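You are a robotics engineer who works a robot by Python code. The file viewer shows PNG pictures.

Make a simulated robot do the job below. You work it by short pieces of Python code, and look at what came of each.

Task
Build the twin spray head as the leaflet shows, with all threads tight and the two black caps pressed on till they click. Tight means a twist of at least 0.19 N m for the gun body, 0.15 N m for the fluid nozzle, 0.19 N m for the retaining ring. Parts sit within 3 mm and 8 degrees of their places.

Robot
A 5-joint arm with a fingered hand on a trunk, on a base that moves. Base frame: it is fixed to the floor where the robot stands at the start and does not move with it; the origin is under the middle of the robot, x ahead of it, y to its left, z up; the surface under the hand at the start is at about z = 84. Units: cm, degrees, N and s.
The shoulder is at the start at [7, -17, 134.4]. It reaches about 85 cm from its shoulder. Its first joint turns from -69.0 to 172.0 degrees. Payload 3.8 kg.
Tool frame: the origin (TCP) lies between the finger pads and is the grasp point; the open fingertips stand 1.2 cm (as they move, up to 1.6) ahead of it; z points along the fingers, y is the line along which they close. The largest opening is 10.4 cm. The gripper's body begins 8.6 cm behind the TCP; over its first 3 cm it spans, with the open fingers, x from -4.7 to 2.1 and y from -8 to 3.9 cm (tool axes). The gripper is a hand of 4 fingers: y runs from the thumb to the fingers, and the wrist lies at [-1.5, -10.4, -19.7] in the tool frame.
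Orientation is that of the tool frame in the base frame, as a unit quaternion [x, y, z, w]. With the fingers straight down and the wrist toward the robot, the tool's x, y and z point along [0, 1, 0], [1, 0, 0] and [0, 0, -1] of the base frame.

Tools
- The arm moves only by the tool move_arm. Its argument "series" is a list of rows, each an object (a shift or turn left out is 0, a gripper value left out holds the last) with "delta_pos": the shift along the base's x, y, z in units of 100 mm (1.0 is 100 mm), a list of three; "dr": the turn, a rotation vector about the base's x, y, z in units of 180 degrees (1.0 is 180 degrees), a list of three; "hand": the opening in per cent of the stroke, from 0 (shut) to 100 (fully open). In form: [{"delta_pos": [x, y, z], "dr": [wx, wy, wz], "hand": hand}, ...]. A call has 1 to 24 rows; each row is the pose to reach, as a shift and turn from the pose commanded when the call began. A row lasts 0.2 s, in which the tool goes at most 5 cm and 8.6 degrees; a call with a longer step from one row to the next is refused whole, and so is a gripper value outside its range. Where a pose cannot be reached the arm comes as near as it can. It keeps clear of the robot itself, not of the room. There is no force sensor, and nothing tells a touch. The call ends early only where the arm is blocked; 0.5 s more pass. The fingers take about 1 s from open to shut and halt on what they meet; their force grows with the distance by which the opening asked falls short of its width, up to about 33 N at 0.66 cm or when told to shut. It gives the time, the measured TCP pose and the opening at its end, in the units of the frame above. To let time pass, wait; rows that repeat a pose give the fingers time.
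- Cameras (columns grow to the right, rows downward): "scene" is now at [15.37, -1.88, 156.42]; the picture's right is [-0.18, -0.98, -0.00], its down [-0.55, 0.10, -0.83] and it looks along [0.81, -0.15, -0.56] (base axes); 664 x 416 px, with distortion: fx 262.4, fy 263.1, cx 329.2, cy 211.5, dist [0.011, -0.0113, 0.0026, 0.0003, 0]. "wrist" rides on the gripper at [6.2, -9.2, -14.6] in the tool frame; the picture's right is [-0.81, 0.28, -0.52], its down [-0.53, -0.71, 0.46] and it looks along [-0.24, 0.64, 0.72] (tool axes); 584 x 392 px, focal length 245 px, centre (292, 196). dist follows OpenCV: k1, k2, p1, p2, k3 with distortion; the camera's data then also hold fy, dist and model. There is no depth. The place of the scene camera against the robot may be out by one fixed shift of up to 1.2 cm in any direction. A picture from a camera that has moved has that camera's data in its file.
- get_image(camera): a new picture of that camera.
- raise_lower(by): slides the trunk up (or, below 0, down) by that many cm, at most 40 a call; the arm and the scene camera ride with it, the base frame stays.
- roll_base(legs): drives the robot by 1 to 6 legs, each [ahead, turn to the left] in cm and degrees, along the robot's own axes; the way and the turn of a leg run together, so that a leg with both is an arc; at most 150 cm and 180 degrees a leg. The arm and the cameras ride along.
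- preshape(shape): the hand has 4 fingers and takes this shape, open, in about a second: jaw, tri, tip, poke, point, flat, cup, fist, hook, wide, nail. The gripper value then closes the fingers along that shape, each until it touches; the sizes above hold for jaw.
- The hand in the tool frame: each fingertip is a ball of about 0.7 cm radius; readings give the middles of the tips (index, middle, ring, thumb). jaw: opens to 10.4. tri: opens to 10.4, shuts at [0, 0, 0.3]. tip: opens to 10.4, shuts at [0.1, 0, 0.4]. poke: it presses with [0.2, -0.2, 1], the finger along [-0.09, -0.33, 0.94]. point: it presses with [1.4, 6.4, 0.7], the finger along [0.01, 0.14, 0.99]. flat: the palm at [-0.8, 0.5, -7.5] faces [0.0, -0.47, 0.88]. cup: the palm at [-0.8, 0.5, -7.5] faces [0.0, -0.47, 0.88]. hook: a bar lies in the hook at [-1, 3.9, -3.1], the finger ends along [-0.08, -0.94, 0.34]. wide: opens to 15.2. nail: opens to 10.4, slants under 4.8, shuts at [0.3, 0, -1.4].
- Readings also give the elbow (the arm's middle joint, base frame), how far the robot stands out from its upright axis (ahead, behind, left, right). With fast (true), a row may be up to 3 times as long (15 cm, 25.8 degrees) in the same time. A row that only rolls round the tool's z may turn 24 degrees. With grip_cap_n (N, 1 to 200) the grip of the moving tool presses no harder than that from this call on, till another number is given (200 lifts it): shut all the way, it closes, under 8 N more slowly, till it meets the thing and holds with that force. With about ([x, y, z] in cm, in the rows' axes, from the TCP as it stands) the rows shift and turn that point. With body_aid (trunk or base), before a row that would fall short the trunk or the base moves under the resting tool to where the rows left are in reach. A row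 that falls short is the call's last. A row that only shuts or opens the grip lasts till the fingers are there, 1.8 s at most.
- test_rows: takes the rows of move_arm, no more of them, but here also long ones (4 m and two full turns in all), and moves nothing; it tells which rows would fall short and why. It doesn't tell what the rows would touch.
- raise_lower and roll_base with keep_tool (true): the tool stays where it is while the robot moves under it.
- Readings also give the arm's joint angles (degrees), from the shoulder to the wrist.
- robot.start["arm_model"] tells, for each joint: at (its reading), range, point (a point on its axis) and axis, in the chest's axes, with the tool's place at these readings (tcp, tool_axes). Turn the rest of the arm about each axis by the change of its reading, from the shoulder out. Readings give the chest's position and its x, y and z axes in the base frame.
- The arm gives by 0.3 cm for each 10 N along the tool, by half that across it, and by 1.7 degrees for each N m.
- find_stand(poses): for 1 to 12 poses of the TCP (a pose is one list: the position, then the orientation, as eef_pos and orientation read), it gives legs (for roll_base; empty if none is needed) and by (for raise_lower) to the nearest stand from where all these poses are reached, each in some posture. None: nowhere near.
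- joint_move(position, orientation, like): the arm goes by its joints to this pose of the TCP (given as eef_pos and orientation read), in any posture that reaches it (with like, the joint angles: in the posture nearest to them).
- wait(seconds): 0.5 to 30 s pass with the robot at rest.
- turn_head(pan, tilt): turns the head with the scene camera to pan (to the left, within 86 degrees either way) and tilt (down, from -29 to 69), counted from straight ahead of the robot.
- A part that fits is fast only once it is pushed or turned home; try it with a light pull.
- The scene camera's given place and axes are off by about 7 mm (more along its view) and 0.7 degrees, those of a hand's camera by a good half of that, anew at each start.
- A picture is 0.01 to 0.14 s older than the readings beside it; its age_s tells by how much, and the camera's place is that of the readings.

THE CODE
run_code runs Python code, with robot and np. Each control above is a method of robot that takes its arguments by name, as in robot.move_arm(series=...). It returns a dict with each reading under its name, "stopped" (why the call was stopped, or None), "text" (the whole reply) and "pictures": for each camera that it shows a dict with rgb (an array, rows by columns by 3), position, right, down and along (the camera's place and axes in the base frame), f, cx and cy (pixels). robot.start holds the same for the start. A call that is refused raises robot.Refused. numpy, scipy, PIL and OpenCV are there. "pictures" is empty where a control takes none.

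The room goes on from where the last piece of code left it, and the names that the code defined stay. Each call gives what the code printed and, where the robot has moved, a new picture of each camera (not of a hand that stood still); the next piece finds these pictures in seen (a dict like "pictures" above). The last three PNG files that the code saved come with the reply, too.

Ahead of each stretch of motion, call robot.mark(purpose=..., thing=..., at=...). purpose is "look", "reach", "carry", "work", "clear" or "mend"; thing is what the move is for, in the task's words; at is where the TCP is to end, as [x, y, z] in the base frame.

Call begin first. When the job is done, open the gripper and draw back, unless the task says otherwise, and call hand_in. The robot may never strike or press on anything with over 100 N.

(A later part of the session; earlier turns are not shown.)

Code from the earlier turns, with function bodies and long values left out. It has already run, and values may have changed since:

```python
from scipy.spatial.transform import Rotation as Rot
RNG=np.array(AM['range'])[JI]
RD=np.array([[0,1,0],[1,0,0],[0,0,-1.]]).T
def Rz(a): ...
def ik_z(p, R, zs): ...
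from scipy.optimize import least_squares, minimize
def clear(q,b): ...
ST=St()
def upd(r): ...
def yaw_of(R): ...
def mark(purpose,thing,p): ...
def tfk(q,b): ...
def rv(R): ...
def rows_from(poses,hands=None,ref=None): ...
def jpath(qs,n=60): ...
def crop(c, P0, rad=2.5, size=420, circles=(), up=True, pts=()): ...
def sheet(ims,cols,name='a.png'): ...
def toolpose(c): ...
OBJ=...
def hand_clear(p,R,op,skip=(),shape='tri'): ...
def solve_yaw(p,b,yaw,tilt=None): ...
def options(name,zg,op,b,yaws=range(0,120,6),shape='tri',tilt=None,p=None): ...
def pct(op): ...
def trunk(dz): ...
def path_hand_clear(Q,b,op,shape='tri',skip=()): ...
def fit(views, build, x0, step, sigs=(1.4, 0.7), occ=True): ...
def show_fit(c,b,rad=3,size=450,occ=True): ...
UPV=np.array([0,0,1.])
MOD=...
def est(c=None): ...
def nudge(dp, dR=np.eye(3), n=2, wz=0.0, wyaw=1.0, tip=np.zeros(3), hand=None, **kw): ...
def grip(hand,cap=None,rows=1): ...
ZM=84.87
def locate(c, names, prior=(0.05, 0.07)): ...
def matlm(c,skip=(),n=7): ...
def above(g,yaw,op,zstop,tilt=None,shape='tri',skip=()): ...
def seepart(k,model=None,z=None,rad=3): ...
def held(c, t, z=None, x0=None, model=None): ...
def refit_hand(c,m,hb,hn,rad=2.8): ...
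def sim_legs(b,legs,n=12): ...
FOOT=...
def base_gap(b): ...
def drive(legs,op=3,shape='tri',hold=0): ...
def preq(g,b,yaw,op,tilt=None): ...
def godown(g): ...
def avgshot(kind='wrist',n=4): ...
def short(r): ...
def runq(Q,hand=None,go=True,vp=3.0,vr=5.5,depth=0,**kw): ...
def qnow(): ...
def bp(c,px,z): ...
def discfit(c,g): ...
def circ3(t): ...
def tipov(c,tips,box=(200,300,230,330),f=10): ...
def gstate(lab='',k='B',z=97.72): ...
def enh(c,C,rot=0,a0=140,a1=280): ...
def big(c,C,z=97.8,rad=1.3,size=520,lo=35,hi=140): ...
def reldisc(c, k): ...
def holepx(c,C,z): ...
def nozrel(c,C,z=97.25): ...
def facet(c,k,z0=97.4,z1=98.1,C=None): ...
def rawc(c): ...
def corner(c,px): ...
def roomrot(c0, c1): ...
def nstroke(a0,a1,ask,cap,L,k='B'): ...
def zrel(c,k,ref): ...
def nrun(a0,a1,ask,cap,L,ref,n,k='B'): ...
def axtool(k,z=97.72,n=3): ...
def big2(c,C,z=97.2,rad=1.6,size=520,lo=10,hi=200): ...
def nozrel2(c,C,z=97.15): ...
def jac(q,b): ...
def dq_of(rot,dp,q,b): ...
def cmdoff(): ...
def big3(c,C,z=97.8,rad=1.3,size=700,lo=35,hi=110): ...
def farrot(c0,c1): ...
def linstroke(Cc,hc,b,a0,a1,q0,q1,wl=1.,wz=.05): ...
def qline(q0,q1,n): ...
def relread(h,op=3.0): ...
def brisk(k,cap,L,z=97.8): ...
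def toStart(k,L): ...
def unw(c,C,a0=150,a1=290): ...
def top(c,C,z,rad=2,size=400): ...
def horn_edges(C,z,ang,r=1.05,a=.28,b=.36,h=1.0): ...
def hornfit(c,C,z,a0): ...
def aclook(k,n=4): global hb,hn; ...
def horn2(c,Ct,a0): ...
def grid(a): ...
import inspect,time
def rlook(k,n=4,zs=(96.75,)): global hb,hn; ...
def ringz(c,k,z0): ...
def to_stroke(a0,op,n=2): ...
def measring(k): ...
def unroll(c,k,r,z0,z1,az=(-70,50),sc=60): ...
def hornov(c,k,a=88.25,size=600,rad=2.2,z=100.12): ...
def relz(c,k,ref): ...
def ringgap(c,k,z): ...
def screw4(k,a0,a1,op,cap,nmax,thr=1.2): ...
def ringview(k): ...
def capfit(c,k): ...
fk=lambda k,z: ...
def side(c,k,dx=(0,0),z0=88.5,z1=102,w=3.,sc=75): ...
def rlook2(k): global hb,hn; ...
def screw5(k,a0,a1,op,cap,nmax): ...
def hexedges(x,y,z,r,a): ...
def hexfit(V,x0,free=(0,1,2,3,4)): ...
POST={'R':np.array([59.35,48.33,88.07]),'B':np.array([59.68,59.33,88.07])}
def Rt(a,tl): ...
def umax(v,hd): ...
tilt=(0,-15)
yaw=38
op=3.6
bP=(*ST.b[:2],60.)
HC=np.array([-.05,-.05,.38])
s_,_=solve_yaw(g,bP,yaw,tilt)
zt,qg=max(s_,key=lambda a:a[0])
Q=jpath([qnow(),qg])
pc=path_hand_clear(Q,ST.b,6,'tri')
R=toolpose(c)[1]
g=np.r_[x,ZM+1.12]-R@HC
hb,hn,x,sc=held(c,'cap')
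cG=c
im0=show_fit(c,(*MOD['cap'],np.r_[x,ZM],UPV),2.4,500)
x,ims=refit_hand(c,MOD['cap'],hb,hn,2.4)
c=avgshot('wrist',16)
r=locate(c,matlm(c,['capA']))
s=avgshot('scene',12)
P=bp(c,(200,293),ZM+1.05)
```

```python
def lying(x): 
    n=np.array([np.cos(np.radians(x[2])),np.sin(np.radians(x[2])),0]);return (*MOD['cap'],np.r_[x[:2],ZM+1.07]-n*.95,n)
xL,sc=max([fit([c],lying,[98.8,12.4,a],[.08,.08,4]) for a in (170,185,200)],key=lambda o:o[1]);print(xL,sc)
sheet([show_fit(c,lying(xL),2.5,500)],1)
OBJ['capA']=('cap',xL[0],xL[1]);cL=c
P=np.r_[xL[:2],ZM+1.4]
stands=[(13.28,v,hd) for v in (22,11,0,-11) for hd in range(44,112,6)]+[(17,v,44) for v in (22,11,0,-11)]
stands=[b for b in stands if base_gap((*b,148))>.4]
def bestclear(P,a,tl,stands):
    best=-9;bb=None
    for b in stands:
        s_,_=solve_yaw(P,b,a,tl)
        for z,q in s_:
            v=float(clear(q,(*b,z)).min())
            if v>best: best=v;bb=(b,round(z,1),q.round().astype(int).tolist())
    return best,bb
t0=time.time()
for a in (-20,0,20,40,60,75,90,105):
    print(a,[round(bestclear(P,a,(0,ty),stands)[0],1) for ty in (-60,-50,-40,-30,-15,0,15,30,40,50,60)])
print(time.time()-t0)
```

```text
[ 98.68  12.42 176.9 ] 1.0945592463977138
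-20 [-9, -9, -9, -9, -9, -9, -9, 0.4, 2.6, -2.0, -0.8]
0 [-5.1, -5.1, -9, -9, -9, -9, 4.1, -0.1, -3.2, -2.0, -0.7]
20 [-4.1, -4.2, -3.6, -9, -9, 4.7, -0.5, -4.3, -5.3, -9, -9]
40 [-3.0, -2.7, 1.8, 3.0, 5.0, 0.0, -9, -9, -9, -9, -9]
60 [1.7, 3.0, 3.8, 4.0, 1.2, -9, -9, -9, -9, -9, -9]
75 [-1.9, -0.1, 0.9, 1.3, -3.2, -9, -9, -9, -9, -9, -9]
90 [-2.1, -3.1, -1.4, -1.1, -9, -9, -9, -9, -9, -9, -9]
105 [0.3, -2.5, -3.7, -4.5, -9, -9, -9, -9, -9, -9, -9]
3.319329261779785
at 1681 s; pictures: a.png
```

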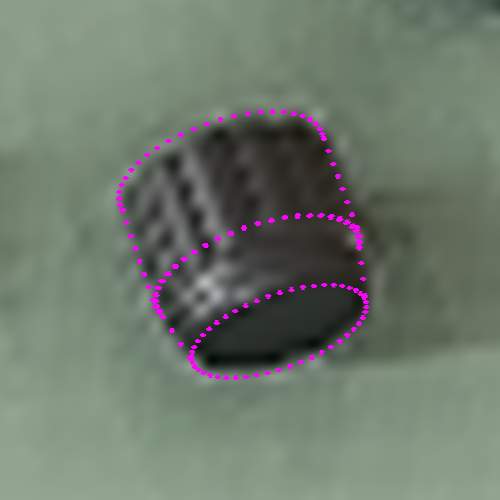

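```python
print(ST.tips.round(2).tolist()); print(RNG.T); print(FOOT.round(1).tolist())
t0=time.time();res=[]
for hd in range(-180,180,15):
  for u in (-15,-5,3,8,13.3):
    for v in (-10,0,10,20,30):
        b=(u,v,hd)
        if base_gap((*b,140))<.4: continue
        for a in (-120,-105,-90,-75,-60):
            Rb=Rz(hd)
            for z,q in ik_z(Rb.T@(POST['B']+[0,0,1.2]-[u,v,0]),Rb.T@Rz(a)@RD,np.arange(85,149,1.)): res.append((round(float(clear(q,(*b,z)).min()),1),b,a,round(z),q.round().astype(int).tolist()))
print(len(res),time.time()-t0);res.sort(key=lambda r:-r[0]);print(res[:8])
```

```text
[[0.88, 0.17, 0.36], [-0.89, 0.13, 0.37], [-2.52, -0.66, -6.12], [-0.02, -0.47, 0.33]]
[[ -66.  -23.    2. -115. -172.]
 [ 170.  147.  144.  115.  172.]]
[[27.6, 0.0], [27.4, 3.6], [26.7, 7.1], [25.5, 10.6], [23.9, 13.8], [21.9, 16.8], [19.5, 19.5], [16.8, 21.9], [13.8, 23.9], [10.6, 25.5], [7.1, 26.7], [3.6, 27.4], [0.0, 27.6], [-3.6, 27.4], [-7.1, 26.7], [-10.6, 25.5], [-13.8, 23.9], [-16.8, 21.9], [-19.5, 19.5], [-21.9, 16.8], [-23.9, 13.8], [-25.5, 10.6], [-26.7, 7.1], [-27.4, 3.6], [-27.6, 0.0], [-27.4, -3.6], [-26.7, -7.1], [-25.5, -10.6], [-23.9, -13.8], [-21.9, -16.8], [-19.5, -19.5], [-16.8, -21.9], [-13.8, -23.9], [-10.6, -25.5], [-7.1, -26.7], [-3.6, -27.4], [-0.0, -27.6], [3.6, -27.4], [7.1, -26.7], [10.6, -25.5], [13.8, -23.9], [16.8, -21.9], [19.5, -19.5], [21.9, -16.8], [23.9, -13.8], [25.5, -10.6], [26.7, -7.1], [27.4, -3.6], [-9.0, -30.9], [-9.0, 30.9], [9.0, -30.9], [9.0, 30.9]]
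28 1.6069133281707764
[(22.9, (3, 30, 75), -105, 140, [53, 27, 7, -97, 153]), (22.6, (3, 20, 90), -90, 134, [53, 38, 12, -102, 142]), (22.6, (8, 20, 90), -90, 140, [53, 32, 2, -92, 148]), (22.6, (-5, 20, 105), -90, 117, [58, 66, 13, -113, 126]), (22.6, (8, 10, 105), -90, 126, [62, 49, 6, -108, 144]), (22.4, (3, 20, 90), -75, 138, [41, 36, 26, -100, 133]), (22.4, (8, 20, 90), -75, 143, [38, 30, 24, -96, 139]), (22.4, (-15, 30, 105), -75, 109, [53, 81, 15, -105, 99])]
at 1681 s; pictures: none, as the robot has not moved
```

```python
def tipsim(par,path,Tm=.6,Tend=1.05,dt=1e-4):
    # own toy model: a cylinder lying on the mat, pushed by two balls. par columns: mu mat, mu finger, side offset, yaw, roll of the pair, height error, path index
    par=np.array(par,float);N=len(par);mm,mf,off,yw,rl,dz,pi=par.T;pi=pi.astype(int);Rr,L,rb=1.07,1.9,.7
    x=np.tile([-1.,0,Rr],(N,1));Rm=np.tile(np.array([[0,0,-1.],[0,1,0],[1,0,0]]),(N,1,1));v=np.zeros((N,3));w=np.zeros((N,3));I=.62;K=3e5;B=400;G=981
    t_=np.radians(np.arange(16)*22.5+11.25);rim=np.vstack([np.c_[Rr*np.cos(t_),Rr*np.sin(t_),0*t_-1.],np.c_[Rr*np.cos(t_),Rr*np.sin(t_),0*t_+.55],np.c_[.92*np.cos(t_),.92*np.sin(t_),0*t_+.9]]);x[:,2]=Rr*np.cos(np.radians(11.25))
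    side=np.c_[-np.sin(np.radians(yw)),np.cos(np.radians(yw)),np.sin(np.radians(rl))]*.89;path=np.array(path,float);ks=np.linspace(0,Tm,path.shape[1])
    def ctr(t):
        j=min(np.searchsorted(ks,t,'right')-1,len(ks)-2);s=min((t-ks[j])/(ks[j+1]-ks[j]),1);p=path[pi,j]*(1-s)+path[pi,j+1]*s;return np.c_[p[:,0],off,p[:,1]+dz]
    for it in range(int(Tend/dt)):
        t=it*dt;c0=ctr(t);vb=(ctr(t+dt)-c0)/dt;F=np.tile([0,0,-G],(N,1)).astype(float);M=np.zeros((N,3))
        r=np.einsum('nij,kj->nki',Rm,rim);pen=-(x[:,None,2]+r[...,2]);vp=v[:,None]+np.cross(w[:,None],r);fn=np.where(pen>0,np.maximum(0,K*pen-B*vp[...,2]),0)
        vt=vp[...,:2];ft=-vt*np.minimum(900,mm[:,None]*fn/(np.linalg.norm(vt,axis=2)+1e-9))[...,None];f=np.concatenate([ft,fn[...,None]],2);F+=f.sum(1);M+=np.cross(r,f).sum(1)
        for sg in(1,-1):
            cb=np.einsum('nji,nj->ni',Rm,c0+sg*side-x);rho=np.hypot(cb[:,0],cb[:,1])+1e-9;q=np.c_[cb[:,:2]*(np.minimum(rho,Rr-.2)/rho)[:,None],np.clip(cb[:,2],-.8,.7)]
            d=cb-q;dn=np.linalg.norm(d,axis=1)+1e-9;n=np.einsum('nij,nj->ni',Rm,d/dn[:,None]);r1=np.einsum('nij,nj->ni',Rm,q)+.2*n;pen=rb+.2-dn
            vr=v+np.cross(w,r1)-vb;vn=(vr*n).sum(1);fn=np.where(pen>0,np.maximum(0,K*pen+B*vn),0);vt=vr-vn[:,None]*n;f=-fn[:,None]*n-vt*np.minimum(900,mf*fn/(np.linalg.norm(vt,axis=1)+1e-9))[:,None];F+=f;M+=np.cross(r1,f)
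        v+=F*dt;w+=M/I*dt;x+=v*dt;Rm=Rot.from_rotvec(w*dt).as_matrix()@Rm
    return Rm[:,2,2],x
import itertools
paths=[[(-3.,z0-.3),(-2.2,z0+.35),(-1.3,z0+r1),(-.2,z0+r2)] for z0,r1,r2 in [(1.65,.9,1.2),(1.65,1.1,1.6),(2.0,.8,1.1),(2.0,1.0,1.4),(1.65,.65,.85),(1.35,1.1,1.6)]]
par=[(a,b,o,y,r,dz,i) for i in range(len(paths)) for a in (.35,.6,1.) for b in (.7,1.3) for o,y,r in ((0,0,0),(.15,0,0),(0,12,0),(.1,-8,8)) for dz in (-.15,.15)]
t0=time.time();up,xe=tipsim(par,paths);print(time.time()-t0);up=up.reshape(len(paths),3,2,4,2)
for i in range(len(paths)): print(paths[i],'by mat friction',(up[i]>.95).mean((1,2,3)).round(2),'by offset',(up[i]>.95).mean((0,1,3)).round(2),'dz',(up[i]>.95).mean((0,1,2)).round(2))
```

```text
40.469765186309814
[(-3.0, 1.3499999999999999), (-2.2, 2.0), (-1.3, 2.55), (-0.2, 2.8499999999999996)] by mat friction [0.   0.88 0.88] by offset [0.67 0.5  0.5  0.67] dz [0.67 0.5 ]
[(-3.0, 1.3499999999999999), (-2.2, 2.0), (-1.3, 2.75), (-0.2, 3.25)] by mat friction [0.   0.44 0.44] by offset [0.33 0.33 0.17 0.33] dz [0.58 0.  ]
[(-3.0, 1.7), (-2.2, 2.35), (-1.3, 2.8), (-0.2, 3.1)] by mat friction [0.   0.25 0.25] by offset [0.33 0.   0.   0.33] dz [0.33 0.  ]
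[(-3.0, 1.7), (-2.2, 2.35), (-1.3, 3.0), (-0.2, 3.4)] by mat friction [0. 0. 0.] by offset [0. 0. 0. 0.] dz [0. 0.]
[(-3.0, 1.3499999999999999), (-2.2, 2.0), (-1.3, 2.3), (-0.2, 2.5)] by mat friction [0.   0.69 0.88] by offset [0.67 0.58 0.17 0.67] dz [0.58 0.46]
[(-3.0, 1.05), (-2.2, 1.7000000000000002), (-1.3, 2.45), (-0.2, 2.95)] by mat friction [0.   0.94 0.94] by offset [0.67 0.67 0.5  0.67] dz [0.67 0.58]
at 1681 s; pictures: none, as the robot has not moved
```

```python
paths=[[(-3.,1.05),(-2.2,1.7),(-1.3,2.35),(-.5,2.7),(.3,2.9)],
[(-3.,1.05),(-2.2,1.7),(-1.3,2.45),(-.5,2.85),(.3,3.1)],
[(-3.,1.2),(-2.2,1.8),(-1.3,2.4),(-.5,2.65),(.3,2.8)],
[(-3.,.9),(-2.2,1.5),(-1.3,2.2),(-.5,2.7),(.3,3.1)],
[(-3.,1.3),(-2.2,1.7),(-1.3,2.3),(-.5,2.75),(.3,3.2)],
[(-3.,1.0),(-2.2,1.55),(-1.3,2.1),(-.5,2.55),(.3,3.)]]
par=[(a,b,o,y,r,dz,i) for i in range(len(paths)) for a in (.5,.7,1.) for b in (.8,1.4) for o,y,r in ((0,0,0),(.15,0,0),(0,6,0),(.1,-5,6)) for dz in (-.15,.15)]
t0=time.time();up,xe=tipsim(par,paths,Tm=.6,Tend=1.);print(time.time()-t0);up=up.reshape(len(paths),3,2,4,2);xe=xe.reshape(len(paths),-1,3)
for i in range(len(paths)): print(i,'by mat friction',(up[i]>.95).mean((1,2,3)).round(2),'by offset',(up[i]>.95).mean((0,1,3)).round(2),'dz',(up[i]>.95).mean((0,1,2)).round(2),'end x',np.percentile(xe[i,:,0],[10,50,90]).round(1))
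P=np.r_[xL[:2]+[-1.,0],ZM+2.2]
for tx in (0,-5,-10,-15):
  for ty in (0,5):
    print(tx,ty,[(a,round(bestclear(P-Rt(a,(tx,ty))@[0,2.4,.35],a,(tx,ty),stands)[0],1)) for a in (-5,0,5,10)])
```

```text
34.539005517959595
0 by mat friction [1. 1. 1.] by offset [1. 1. 1. 1.] dz [1. 1.] end x [1.2 1.4 1.7]
1 by mat friction [1. 1. 1.] by offset [1. 1. 1. 1.] dz [1. 1.] end x [1.2 1.3 1.6]
2 by mat friction [1. 1. 1.] by offset [1. 1. 1. 1.] dz [1. 1.] end x [1.2 1.5 1.8]
3 by mat friction [1. 1. 1.] by offset [1. 1. 1. 1.] dz [1. 1.] end x [1.3 1.5 1.8]
4 by mat friction [0.88 1.   1.  ] by offset [1.   1.   0.83 1.  ] dz [1.   0.92] end x [1.3 1.5 1.8]
5 by mat friction [1. 1. 1.] by offset [1. 1. 1. 1.] dz [1. 1.] end x [1.4 1.7 2. ]
0 0 [(-5, -9), (0, -9), (5, 0.3), (10, 4.5)]
0 5 [(-5, -2.1), (0, 3.7), (5, 4.8), (10, 7.2)]
-5 0 [(-5, -2.8), (0, 2.5), (5, 4.6), (10, 6.7)]
-5 5 [(-5, 3.3), (0, 4.2), (5, 6.3), (10, 5.8)]
-10 0 [(-5, 1.8), (0, 3.5), (5, 4.0), (10, 4.9)]
-10 5 [(-5, 3.2), (0, 3.7), (5, 4.6), (10, 6.0)]
-15 0 [(-5, 1.3), (0, 2.6), (5, 3.7), (10, 3.4)]
-15 5 [(-5, 1.8), (0, 3.5), (5, 3.3), (10, 4.4)]
at 1681 s; pictures: none, as the robot has not moved
```

```python
FT=np.array([0.,2.42,.36])   # middle between index and middle fingertip at opening 3.7
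ax=-np.array([np.cos(np.radians(xL[2])),np.sin(np.radians(xL[2])),0]);PV=np.r_[xL[:2],ZM]+ax*.95
PATH=[(-3.,1.05),(-2.2,1.7),(-1.3,2.38),(-.5,2.75),(.25,2.98)];WP=[PV+ax*x+[0,0,z] for x,z in PATH]
def pushplan(b,yaw0,tl):
    s_,R=solve_yaw(WP[2]-Rt(yaw0,tl)@FT,b,yaw0,tl)
    if not s_: return None
    z,q=max(s_,key=lambda a:a[0]);bb=np.r_[b[:3],z];Q=[];log=[]
    for w in WP:
        def f(q):
            p,Rq=tfk(q,bb);e=np.degrees(rv(Rt(yaw0,(0,0)).T@Rq));return np.r_[(p+Rq@FT-w)*100,e[2]*1.,(e[1]-tl[1])*1.,(e[0]-tl[0])*.4]
        qq=least_squares(f,np.clip(q,RNG[:,0]+1.1,RNG[:,1]-1.1),bounds=(RNG[:,0]+1,RNG[:,1]-1)).x;p,Rq=tfk(qq,bb);Q.append(qq);e=np.degrees(rv(Rt(yaw0,(0,0)).T@Rq))
        log.append([yaw_of(Rq),e[0],e[1],clear(qq,bb).min(),(p+Rq@[-.05,-2.95,.27])[2]-ZM,np.linalg.norm(p+Rq@FT-w)])
    return bb,Q,np.array(log)
for hd in (48,54,60,66):
  for yw,tl in ((0,(-6,2)),(2,(-4,2)),(-2,(-8,2))):
    b=(*ST.b[:2],hd);r=pushplan(b,yw,tl)
    if r: L=r[2];print(hd,yw,tl,'trunk %.1f'%r[0][3],r[1][0].round(),r[1][-1].round(),'yaw',L[[0,-1],0].round(),'tx',L[[0,-1],1].round(),'ty',L[[0,-1],2].round(),'clear %.1f thumb %.2f err %.2f'%(L[:,3].min(),L[:,4].min(),L[:,5].max()))
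for hd in (54,60,66): print(hd);options('capA',0,3.4,(*ST.b[:2],hd),yaws=range(6,34,4),p=[101,12.35,ZM+1.25])
```

```text
54
22 hand 2.0 peg3 [(108.9, [-66, 113, 29, 41, 141], -5.1)]
26 hand 1.9 peg3 [(99.6, [-64, 116, 12, 60, 140], -5.7), (104.9, [-64, 114, 22, 50, 138], -6.1)]
60
22 hand 2.0 peg3 [(111.2, [-65, 105, 26, 41, 138], -4.8)]
26 hand 1.9 peg3 [(100.4, [-65, 108, 6, 63, 138], -5.6), (108.1, [-64, 105, 21, 48, 134], -6.5)]
66
22 hand 2.0 peg3 [(111.9, [-65, 97, 21, 44, 135], -5.7)]
at 1681 s; pictures: none, as the robot has not moved
```

```python
S2=[(13.28,v,hd) for v in range(22,-14,-4) for hd in range(44,92,4)]+[(round(umax(0,hd)-.3,1),v,hd) for v in range(26,-14,-4) for hd in (40,44,48,52,56)]
S2=[b for b in S2 if base_gap((*b,148))>.4]
def bestpick(P,b,tl,yaws=range(4,48,3)):
    best=(-9,)
    for a in yaws:
        for z,q in solve_yaw(P,b,a,tl)[0]:
            if q[0]>-65.3:
                v=round(float(clear(q,(*b,z)).min()),1)
                if v>best[0]: best=(v,a,round(z))
    return best
t0=time.time();rows=[]
for b in S2:
    pk=bestpick(np.array([101,12.35,ZM+1.25]),b,(0,0));pk4=bestpick(np.array([101,12.35,ZM+1.25]),b,(-4,0))
    if pk4[0]<1: continue
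    r=pushplan(b,1,(-6,2));L=r[2] if r else None
    rows.append((b,pk,pk4,None if r is None else (round(L[:,3].min(),1),L[[0,-1],0].round().tolist(),L[[0,-1],1].round().tolist(),L[[0,-1],2].round().tolist(),round(L[:,4].min(),2))))
for r in rows:
    if r[3] or r[1][0]>1: print(str(r).replace('np.float64',''))
print(time.time()-t0)
for tl in ((0,0),(-4,0),(-8,0)):
    L=sorted([(bestpick(np.r_[OBJ['capB'][1:3],ZM+1.25],b,tl),b) for b in S2],key=lambda a:-a[0][0]);print('capB',tl,str(L[:4]).replace('np.float64',''))
```

```text
(((17.7), 26, 40), (1.6, 19, 113), (3.2, 13, 115), None)
(((17.4), 26, 44), (2.1, 19, 115), (3.4, 13, 117), None)
(((17.7), 22, 40), (2.6, 19, 113), (3.4, 16, 114), None)
(((17.4), 22, 44), (2.4, 22, 114), (3.8, 16, 116), None)
(((16.3), 22, 48), (1.3, 22, 114), (2.9, 16, 117), None)
(((17.7), 18, 40), (2.1, 22, 112), (3.3, 19, 113), None)
(((17.4), 18, 44), (2.9, 22, 114), (3.8, 19, 115), None)
(((16.3), 18, 48), (1.3, 25, 113), (3.1, 19, 116), None)
(((17.7), 14, 40), (1.1, 25, 110), (2.6, 22, 111), None)
(((17.4), 14, 44), (2.2, 25, 113), (3.4, 22, 114), None)
(((16.3), 14, 48), (1.8, 25, 113), (3.0, 22, 114), None)
8.03673243522644
capB (0, 0) [((-4.8, 25, 97), ((17.4), 2, 44)), ((-9,), (13.28, 22, 44)), ((-9,), (13.28, 22, 48)), ((-9,), (13.28, 22, 52))]
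capB (-4, 0) [((-2.5, 19, 108), ((17.4), 6, 44)), ((-2.7, 16, 109), ((17.4), 10, 44)), ((-2.8, 19, 106), ((17.7), 2, 40)), ((-3.0, 22, 107), ((17.4), -2, 44))]
capB (-8, 0) [((0.5, 13, 112), ((17.4), 6, 44)), ((0.1, 16, 111), ((17.4), 2, 44)), ((-0.1, 13, 110), ((17.7), 6, 40)), ((-0.6, 16, 111), ((16.3), 2, 48))]
at 1681 s; pictures: none, as the robot has not moved
```

```python
def pushrow(b,yw,tl):
    r=pushplan(b,yw,tl)
    if r is None: return None
    L=r[2];return str((b,yw,tl,'trunk',round(r[0][3],1),'clear',round(L[:,3].min(),1),'yaw',L[[0,-1],0].round().tolist(),'tx',L[[0,-1],1].round().tolist(),'ty',L[[0,-1],2].round().tolist(),'thumb',round(L[:,4].min(),2),'q',r[1][0].round().tolist(),r[1][-1].round().tolist())).replace('np.float64','')
for b in [(17.4,22,44),(17.4,26,44),(16.3,24,48),(17.4,18,44)]:
    for yw,tl in ((1,(-10,2)),(1,(-10,6)),(4,(-6,3)),(4,(-9,2)),(6,(-6,2)),(0,(-13,2)),(8,(-4,2))):
        r=pushrow(b,yw,tl)
        if r: print(r)
print('others')
for b in S2:
    r=pushplan(b,1,(-6,2))
    if r and r[2][:,3].min()>1.5: print(pushrow(b,1,(-6,2)))
```

```text
((17.4, 22, 44), 1, (-10, 6), 'trunk', (123.1), 'clear', (4.5), 'yaw', [1.0, 1.0], 'tx', [-9.0, -10.0], 'ty', [6.0, 6.0], 'thumb', (0.29), 'q', [-64.0, 116.0, 82.0, -21.0, 155.0], [-65.0, 118.0, 75.0, -15.0, 157.0])
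((17.4, 26, 44), 1, (-10, 2), 'trunk', (124.4), 'clear', (4.7), 'yaw', [1.0, 3.0], 'tx', [-8.0, -8.0], 'ty', [3.0, 2.0], 'thumb', (0.41), 'q', [-65.0, 113.0, 79.0, -18.0, 150.0], [-65.0, 115.0, 72.0, -12.0, 150.0])
((17.4, 26, 44), 1, (-10, 6), 'trunk', (122.9), 'clear', (3.4), 'yaw', [1.0, 1.0], 'tx', [-9.0, -9.0], 'ty', [6.0, 6.0], 'thumb', (0.28), 'q', [-59.0, 108.0, 81.0, -18.0, 146.0], [-62.0, 112.0, 73.0, -11.0, 151.0])
((17.4, 26, 44), 4, (-6, 3), 'trunk', (124.3), 'clear', (5.1), 'yaw', [4.0, 4.0], 'tx', [-5.0, -8.0], 'ty', [3.0, 1.0], 'thumb', (0.64), 'q', [-64.0, 112.0, 76.0, -12.0, 148.0], [-65.0, 115.0, 72.0, -12.0, 149.0])
((17.4, 26, 44), 4, (-9, 2), 'trunk', (123.7), 'clear', (4.3), 'yaw', [4.0, 4.0], 'tx', [-8.0, -8.0], 'ty', [2.0, 2.0], 'thumb', (0.37), 'q', [-62.0, 111.0, 79.0, -17.0, 145.0], [-65.0, 115.0, 71.0, -10.0, 149.0])
((17.4, 26, 44), 6, (-6, 2), 'trunk', (124.1), 'clear', (5.1), 'yaw', [6.0, 5.0], 'tx', [-5.0, -9.0], 'ty', [2.0, -0.0], 'thumb', (0.63), 'q', [-63.0, 112.0, 76.0, -12.0, 145.0], [-65.0, 115.0, 72.0, -11.0, 148.0])
((17.4, 26, 44), 0, (-13, 2), 'trunk', (123.6), 'clear', (3.5), 'yaw', [-0.0, -0.0], 'tx', [-12.0, -13.0], 'ty', [2.0, 2.0], 'thumb', (0.03), 'q', [-63.0, 112.0, 83.0, -26.0, 149.0], [-65.0, 115.0, 76.0, -20.0, 152.0])
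((17.4, 26, 44), 8, (-4, 2), 'trunk', (124.0), 'clear', (5.5), 'yaw', [8.0, 6.0], 'tx', [-4.0, -9.0], 'ty', [2.0, -1.0], 'thumb', (0.79), 'q', [-63.0, 112.0, 75.0, -7.0, 143.0], [-65.0, 115.0, 72.0, -11.0, 146.0])
((16.3, 24, 48), 1, (-10, 6), 'trunk', (123.9), 'clear', (3.4), 'yaw', [1.0, 1.0], 'tx', [-9.0, -9.0], 'ty', [6.0, 6.0], 'thumb', (0.28), 'q', [-60.0, 106.0, 78.0, -18.0, 147.0], [-63.0, 110.0, 70.0, -10.0, 152.0])
((16.3, 24, 48), 4, (-6, 3), 'trunk', (125.1), 'clear', (5.0), 'yaw', [4.0, 5.0], 'tx', [-5.0, -9.0], 'ty', [3.0, 1.0], 'thumb', (0.7), 'q', [-65.0, 109.0, 74.0, -12.0, 148.0], [-65.0, 111.0, 70.0, -12.0, 148.0])
((16.3, 24, 48), 4, (-9, 2), 'trunk', (124.6), 'clear', (4.2), 'yaw', [4.0, 4.0], 'tx', [-8.0, -9.0], 'ty', [2.0, 1.0], 'thumb', (0.37), 'q', [-64.0, 108.0, 77.0, -17.0, 146.0], [-65.0, 111.0, 70.0, -12.0, 148.0])
((16.3, 24, 48), 6, (-6, 2), 'trunk', (124.9), 'clear', (5.0), 'yaw', [6.0, 6.0], 'tx', [-5.0, -9.0], 'ty', [2.0, -0.0], 'thumb', (0.63), 'q', [-65.0, 109.0, 74.0, -11.0, 146.0], [-65.0, 111.0, 70.0, -12.0, 147.0])
((16.3, 24, 48), 0, (-13, 2), 'trunk', (124.5), 'clear', (3.5), 'yaw', [-0.0, 2.0], 'tx', [-12.0, -9.0], 'ty', [2.0, 3.0], 'thumb', (0.03), 'q', [-65.0, 110.0, 80.0, -25.0, 151.0], [-65.0, 111.0, 70.0, -12.0, 151.0])
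((16.3, 24, 48), 8, (-4, 2), 'trunk', (124.8), 'clear', (5.3), 'yaw', [8.0, 7.0], 'tx', [-4.0, -9.0], 'ty', [2.0, -1.0], 'thumb', (0.78), 'q', [-64.0, 109.0, 72.0, -7.0, 144.0], [-65.0, 111.0, 70.0, -11.0, 146.0])
others
((13.28, 22, 72), 1, (-6, 2), 'trunk', (129.9), 'clear', (2.8), 'yaw', [2.0, 1.0], 'tx', [-3.0, -11.0], 'ty', [3.0, 2.0], 'thumb', (0.88), 'q', [-65.0, 81.0, 52.0, 2.0, 144.0], [-57.0, 78.0, 49.0, -4.0, 136.0])
((13.28, 22, 76), 1, (-6, 2), 'trunk', (130.9), 'clear', (2.6), 'yaw', [1.0, 1.0], 'tx', [-4.0, -10.0], 'ty', [2.0, 2.0], 'thumb', (0.79), 'q', [-65.0, 77.0, 50.0, 0.0, 144.0], [-56.0, 74.0, 43.0, 1.0, 136.0])
((13.28, 22, 80), 1, (-6, 2), 'trunk', (131.7), 'clear', (2.0), 'yaw', [1.0, 1.0], 'tx', [-4.0, -9.0], 'ty', [2.0, 2.0], 'thumb', (0.79), 'q', [-63.0, 71.0, 44.0, 3.0, 141.0], [-54.0, 69.0, 36.0, 5.0, 134.0])
((13.28, 18, 80), 1, (-6, 2), 'trunk', (131.3), 'clear', (3.2), 'yaw', [2.0, 1.0], 'tx', [-2.0, -10.0], 'ty', [4.0, 2.0], 'thumb', (0.91), 'q', [-65.0, 75.0, 48.0, 3.0, 146.0], [-59.0, 74.0, 44.0, -2.0, 140.0])
((13.28, 18, 84), 1, (-6, 2), 'trunk', (132.1), 'clear', (2.5), 'yaw', [1.0, 1.0], 'tx', [-4.0, -9.0], 'ty', [2.0, 2.0], 'thumb', (0.78), 'q', [-65.0, 71.0, 46.0, 1.0, 145.0], [-57.0, 69.0, 38.0, 2.0, 139.0])
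((13.28, 18, 88), 1, (-6, 2), 'trunk', (132.6), 'clear', (1.5), 'yaw', [1.0, 1.0], 'tx', [-4.0, -9.0], 'ty', [2.0, 2.0], 'thumb', (0.78), 'q', [-63.0, 66.0, 40.0, 4.0, 144.0], [-54.0, 64.0, 30.0, 7.0, 136.0])
at 1681 s; pictures: none, as the robot has not moved
```

```python
PATH=[(-3.25,1.22),(-2.2,1.72),(-1.3,2.38),(-.5,2.72),(.25,2.95)];WP=[PV+ax*x+[0,0,z] for x,z in PATH];FT=np.array([0,2.05,.36]);op=3.0
legs=[[6.6,44-ST.b[2]]];Bs=sim_legs(ST.b,legs);bE=Bs[-1];print(bE,min(base_gap(b) for b in Bs))
for yw,tl in ((2,(-6,2)),(4,(-6,2)),(0,(-8,3))): print(pushrow(tuple(bE[:3].round(1)),yw,tl))
print(bestpick(np.array([101,12.35,ZM+1.25]),bE[:3],(0,0)),bestpick(np.array([101,12.35,ZM+1.25]),bE[:3],(-3,0)))
```

```text
[ 17.27  27.26  44.   148.1 ] 0.9867545242030076
None
(((17.3), (27.3), (44.0)), 4, (-6, 2), 'trunk', (124.3), 'clear', (4.8), 'yaw', [4.0, 3.0], 'tx', [-6.0, -9.0], 'ty', [2.0, -0.0], 'thumb', (0.76), 'q', [-63.0, 110.0, 76.0, -13.0, 145.0], [-65.0, 114.0, 71.0, -12.0, 148.0])
(((17.3), (27.3), (44.0)), 0, (-8, 3), 'trunk', (124.6), 'clear', (4.6), 'yaw', [-0.0, 2.0], 'tx', [-8.0, -9.0], 'ty', [3.0, 2.0], 'thumb', (0.62), 'q', [-65.0, 112.0, 78.0, -17.0, 150.0], [-65.0, 114.0, 71.0, -12.0, 150.0])
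(1.4, 19, 114) (2.9, 13, 117)
at 1681 s; pictures: none, as the robot has not moved
```

```python
yw=1;tl=(-8,3);bP=(17.4,26.2,44.)
r=pushplan(bP,yw,tl);print(pushrow(bP,yw,tl));bb,Qp,L=r
mark('mend','black cap',tfk(Qp[0],bb)[0])
Q=jpath([qnow(),Qp[0]]);assert path_hand_clear(Q,ST.b,3,'tri')[0]>3 and runq(Q,hand=pct(op))
drive([[0,44-ST.b[2]],[5.8,0]],op)
print(base_gap(ST.b),ST.tips.round(2).tolist(),ST.op);print(pushrow(tuple(ST.b[:3].round(2)),yw,tl),bestpick(np.array([101,12.35,ZM+1.25]),ST.b[:3],(0,0)))
```

```text
((17.4, 26.2, 44.0), 1, (-8, 3), 'trunk', (124.5), 'clear', (4.7), 'yaw', [1.0, 3.0], 'tx', [-8.0, -9.0], 'ty', [3.0, 2.0], 'thumb', (0.63), 'q', [-65.0, 113.0, 78.0, -18.0, 150.0], [-65.0, 115.0, 72.0, -12.0, 150.0])
drive: arm 15.2 base 0.9 hand 22.1 [ 17.34  26.14  44.   148.09]
   landed [ 17.35  26.    43.97 148.06] None
0.9227900858676605 [[0.83, 2.21, 0.42], [-0.88, 2.29, 0.45], [-2.52, -0.67, -5.45], [0.0, -2.43, 0.25]] 3.07
(((17.35), (26.0), (43.97)), 1, (-8, 3), 'trunk', (124.5), 'clear', (4.8), 'yaw', [1.0, 3.0], 'tx', [-8.0, -9.0], 'ty', [3.0, 2.0], 'thumb', (0.64), 'q', [-65.0, 113.0, 78.0, -18.0, 151.0], [-65.0, 115.0, 72.0, -12.0, 150.0]) (2.0, 19, 114)
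at 1686 s; pictures: scene, wrist
```

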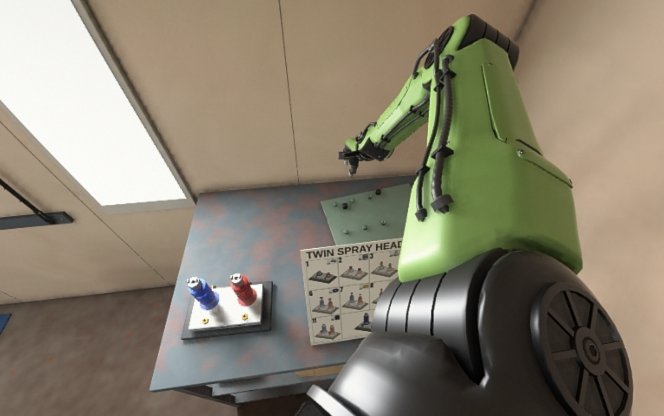

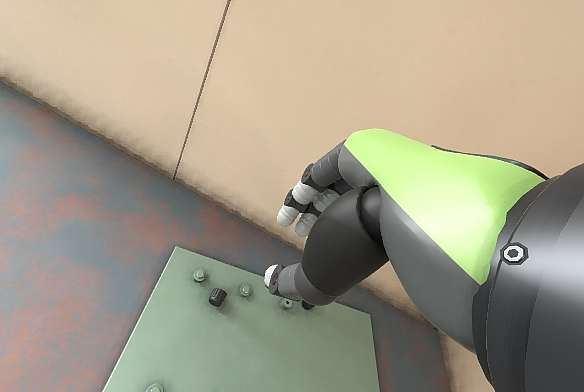

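```python
FT=np.array([-.02,2.25,.43])
print(clear(qnow(),(*ST.b[:3],124)).min())
trunk(WP[0][2]+2.6-(ST.p+ST.R@FT)[2])
c=avgshot('wrist',8);r=locate(c,matlm(c,['capA']));est(c);p,R=toolpose(c)
x,sc=fit([c],lying,xL,[.08,.08,4]);print(r[0],r[1].round(2),x.round(2),xL.round(2),round(sc,2),'fingertips',(p+R@FT).round(2),'want',WP[0].round(2))
sheet([show_fit(c,lying(x),3.5,600)],1)
```

```text
4.484093155532355
[] [0. 0. 0. 0. 0. 0.] [ 98.66  12.41 179.28] [ 98.68  12.42 176.9 ] 1.56 fingertips [96.56 12.72 88.81] want [96.38 12.55 86.09]
at 1689 s; pictures: scene, wrist, a.png
```

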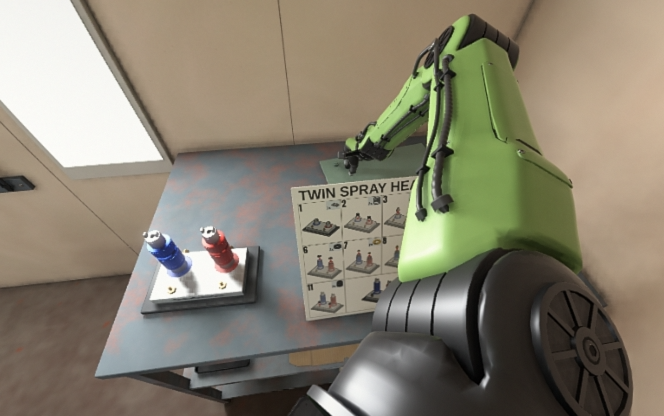

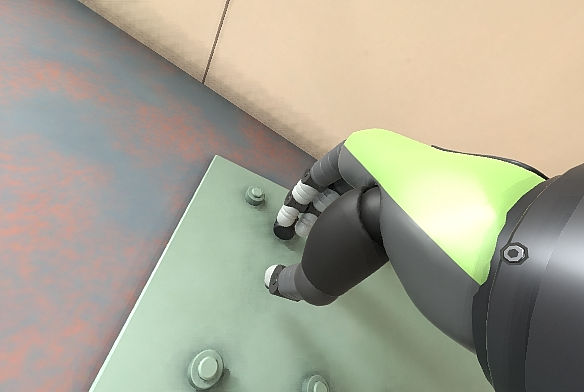

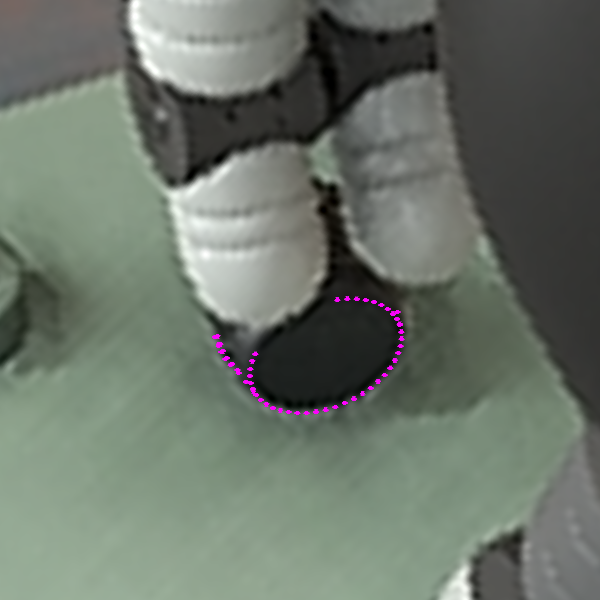

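```python
xL=np.array([98.67,12.41,178.]);ax=-np.array([np.cos(np.radians(xL[2])),np.sin(np.radians(xL[2])),0]);PV=np.r_[xL[:2],ZM]+ax*.95;WP=[PV+ax*x+[0,0,z] for x,z in PATH]
e=p+R@FT-WP[0];d,_=nudge(np.r_[-e[:2]*.85,0],n=1,tip=FT,wz=.3,wyaw=.3);print(e,d)
trunk(-e[2]-d[2])
c=avgshot('wrist',8);r=locate(c,matlm(c,['capA']));est(c);p,R=toolpose(c);x,sc=fit([c],lying,xL,[.06,.06,2]);print(r[0],x.round(2),round(sc,2),'fingertips',(p+R@FT).round(2),'want',WP[0].round(2),'thumb h',(p+R@[0,-2.43,.25])[2]-ZM,ST.q)
sheet([show_fit(c,lying(xL),3.5,600)],1)
def push_rows():
    q=qnow();bb=ST.b.copy();p0,R0_=tfk(q,bb);off=p0+R0_@FT-(p+R@FT);F=[]
    for w in WP[1:]:
        def f(q):
            p_,Rq=tfk(q,bb);e=np.degrees(rv(Rt(0,(0,0)).T@Rq));return np.r_[(p_+Rq@FT-w-off)*100,e[2]*1.,(e[1]-1.5)*1.,(e[0]+8)*.4]
        q=least_squares(f,np.clip(q,RNG[:,0]+.6,RNG[:,1]-.6),bounds=(RNG[:,0]+.5,RNG[:,1]-.5)).x;F.append(tfk(q,bb));print(q.round(1),np.degrees(rv(Rt(0,(0,0)).T@F[-1][1])).round(1),(F[-1][0]+F[-1][1]@FT-w-off).round(2),round(clear(q,bb).min(),1))
    return rows_from(F,None,(p0,R0_))
rows=push_rows();print(robot.test_rows(series=rows)['text'].split('\n')[0])
```

```text
[0.19 0.23 2.72] [-0.16 -0.19 -0.02]
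[] [ 98.67  12.41 178.  ] -0.0 fingertips [96.44 12.32 86.17] want [96.37 12.49 86.09] thumb h 0.8544613656024183 [-64.3 112.1  78.4 -17.3 149.8]
[-65.5 113.8  76.5 -16.5 151.4] [-8.1  2.7 -1. ] [-0. -0.  0.] 5.2
[-65.5 114.3  74.3 -14.  151.8] [-8.   3.  -1.3] [-0. -0.  0.] 5.8
[-65.5 114.7  72.5 -11.9 151.2] [-7.9  2.5 -2.3] [-0.15 -0.03  0.18] 6.4
[-65.5 115.1  71.8 -11.9 150.3] [-8.6  1.7 -3. ] [-0.35 -0.06  0.41] 6.6
every row is in reach
at 1690 s; pictures: scene, wrist, a.png
```

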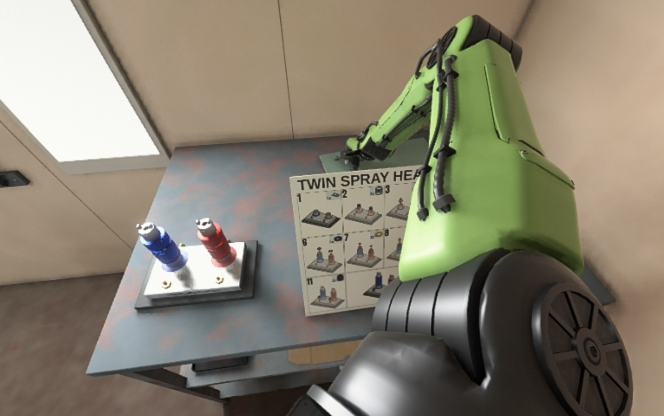

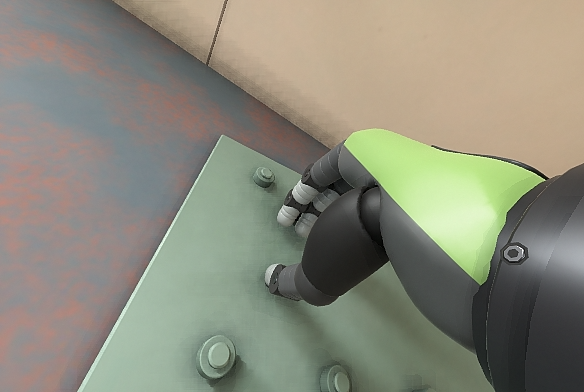

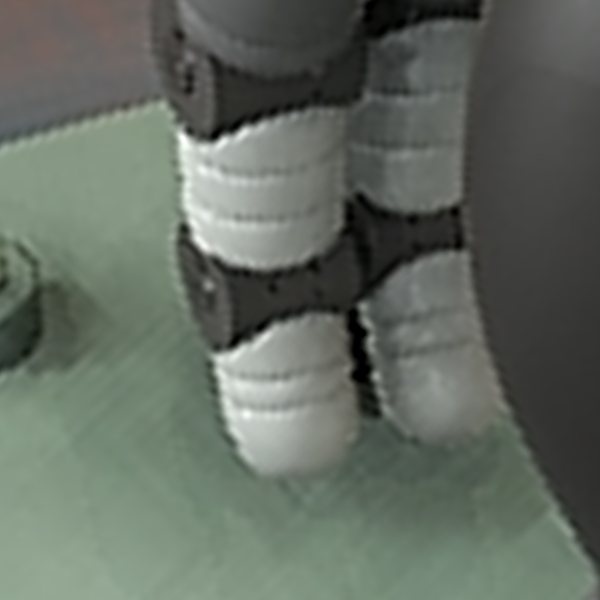

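```python
d,_=nudge(np.array([-.1,.1,.72]),n=1,tip=FT,wz=1,wyaw=.3);print(d)
trunk(-.8)
c=avgshot('wrist',8);est(c);p,R=toolpose(c);print('fingertips',(p+R@FT).round(2),'want',WP[0].round(2),'thumb h',(p+R@[0,-2.43,.25])[2]-ZM,ST.q)
for k in ('peg2','peg1'): print(k,fit([c],lambda x:([(0,.45,.9,.9),(.45,.8,.5,.5)],[],np.r_[x,ZM],UPV),OBJ[k][1:3],.08)[0].round(2),fit([cL],lambda x:([(0,.45,.9,.9),(.45,.8,.5,.5)],[],np.r_[x,ZM],UPV),OBJ[k][1:3],.08)[0].round(2))
rows=push_rows();print(robot.test_rows(series=rows)['text'].split('\n')[0])
```

```text
[-0.08  0.1   0.69]
fingertips [96.26 12.59 86.27] want [96.37 12.49 86.09] thumb h 0.9316720933674958 [-61.2 109.9  79.1 -16.1 144.8]
peg2 [100.86  16.26] [100.82  16.23]
peg1 [86.53 14.39] [86.77 14.11]
[-64.1 112.9  78.9 -21.3 149.9] [-11.1   2.   -0.4] [ 0. -0. -0.] 4.3
[-64.1 113.5  77.1 -19.8 150.3] [-11.4   2.1  -0.5] [ 0. -0. -0.] 4.9
[-64.9 114.5  74.9 -17.7 151.7] [-11.2   2.1  -0.5] [ 0. -0. -0.] 5.4
[-65.5 115.3  71.2 -11.9 152. ] [-9.1  2.5 -1.7] [-0.08 -0.01  0.09] 6.2
every row is in reach
at 1692 s; pictures: scene, wrist
```

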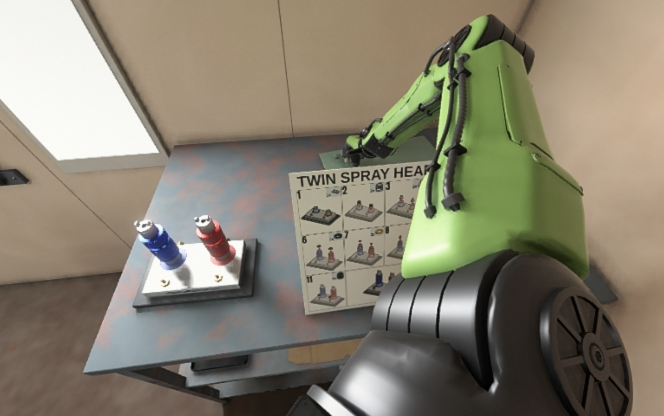

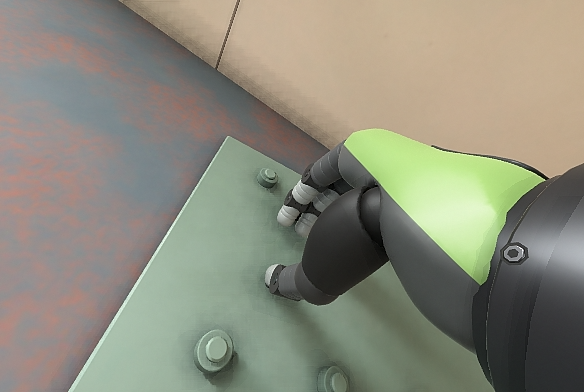

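```python
mark('mend','black cap',WP[-1]-R@FT)
upd(robot.move_arm(series=rows));print(ST.r['stopped'],short(ST.r),(ST.p+ST.R@FT).round(2),WP[-1].round(2))
trunk(1.8)
c=avgshot('wrist',6);s=avgshot('scene',6);P=np.array([101,12.4,ZM+1])
sheet([crop(c,P,4,600),crop(s,P,6,600)],2)
```

```text
None [] [99.83 12.23 87.42] [99.87 12.37 87.82]
at 1694 s; pictures: scene, wrist, a.png
```

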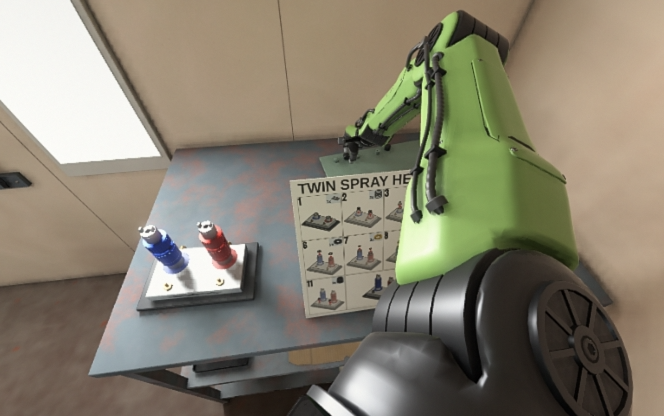

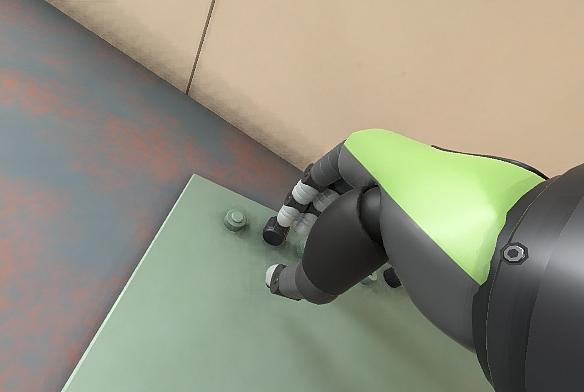

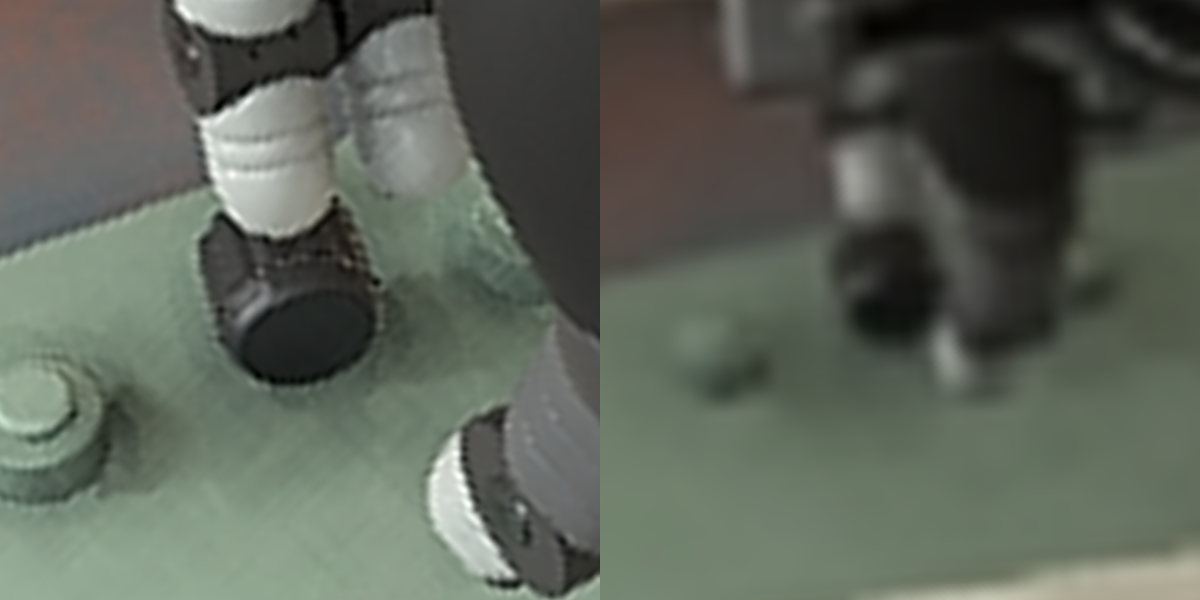

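```python
c=avgshot('wrist',10);xL,sc=max([fit([c],lying,[101.2,12.6,a],[.08,.08,4]) for a in (165,180,195)],key=lambda o:o[1]);print(xL,sc);OBJ['capA']=('cap',xL[0],xL[1]);cL2=c
pegm=lambda x:([(0,.45,.9,.9),(.45,.8,.5,.5)],[],np.r_[x,ZM],UPV)
sheet([show_fit(c,lying(xL),3,500),top(c,[101,12],ZM,8,500)],2)
```

```text
[101.15  12.49 174.91] 1.211734396335969
at 1694 s; pictures: a.png
```

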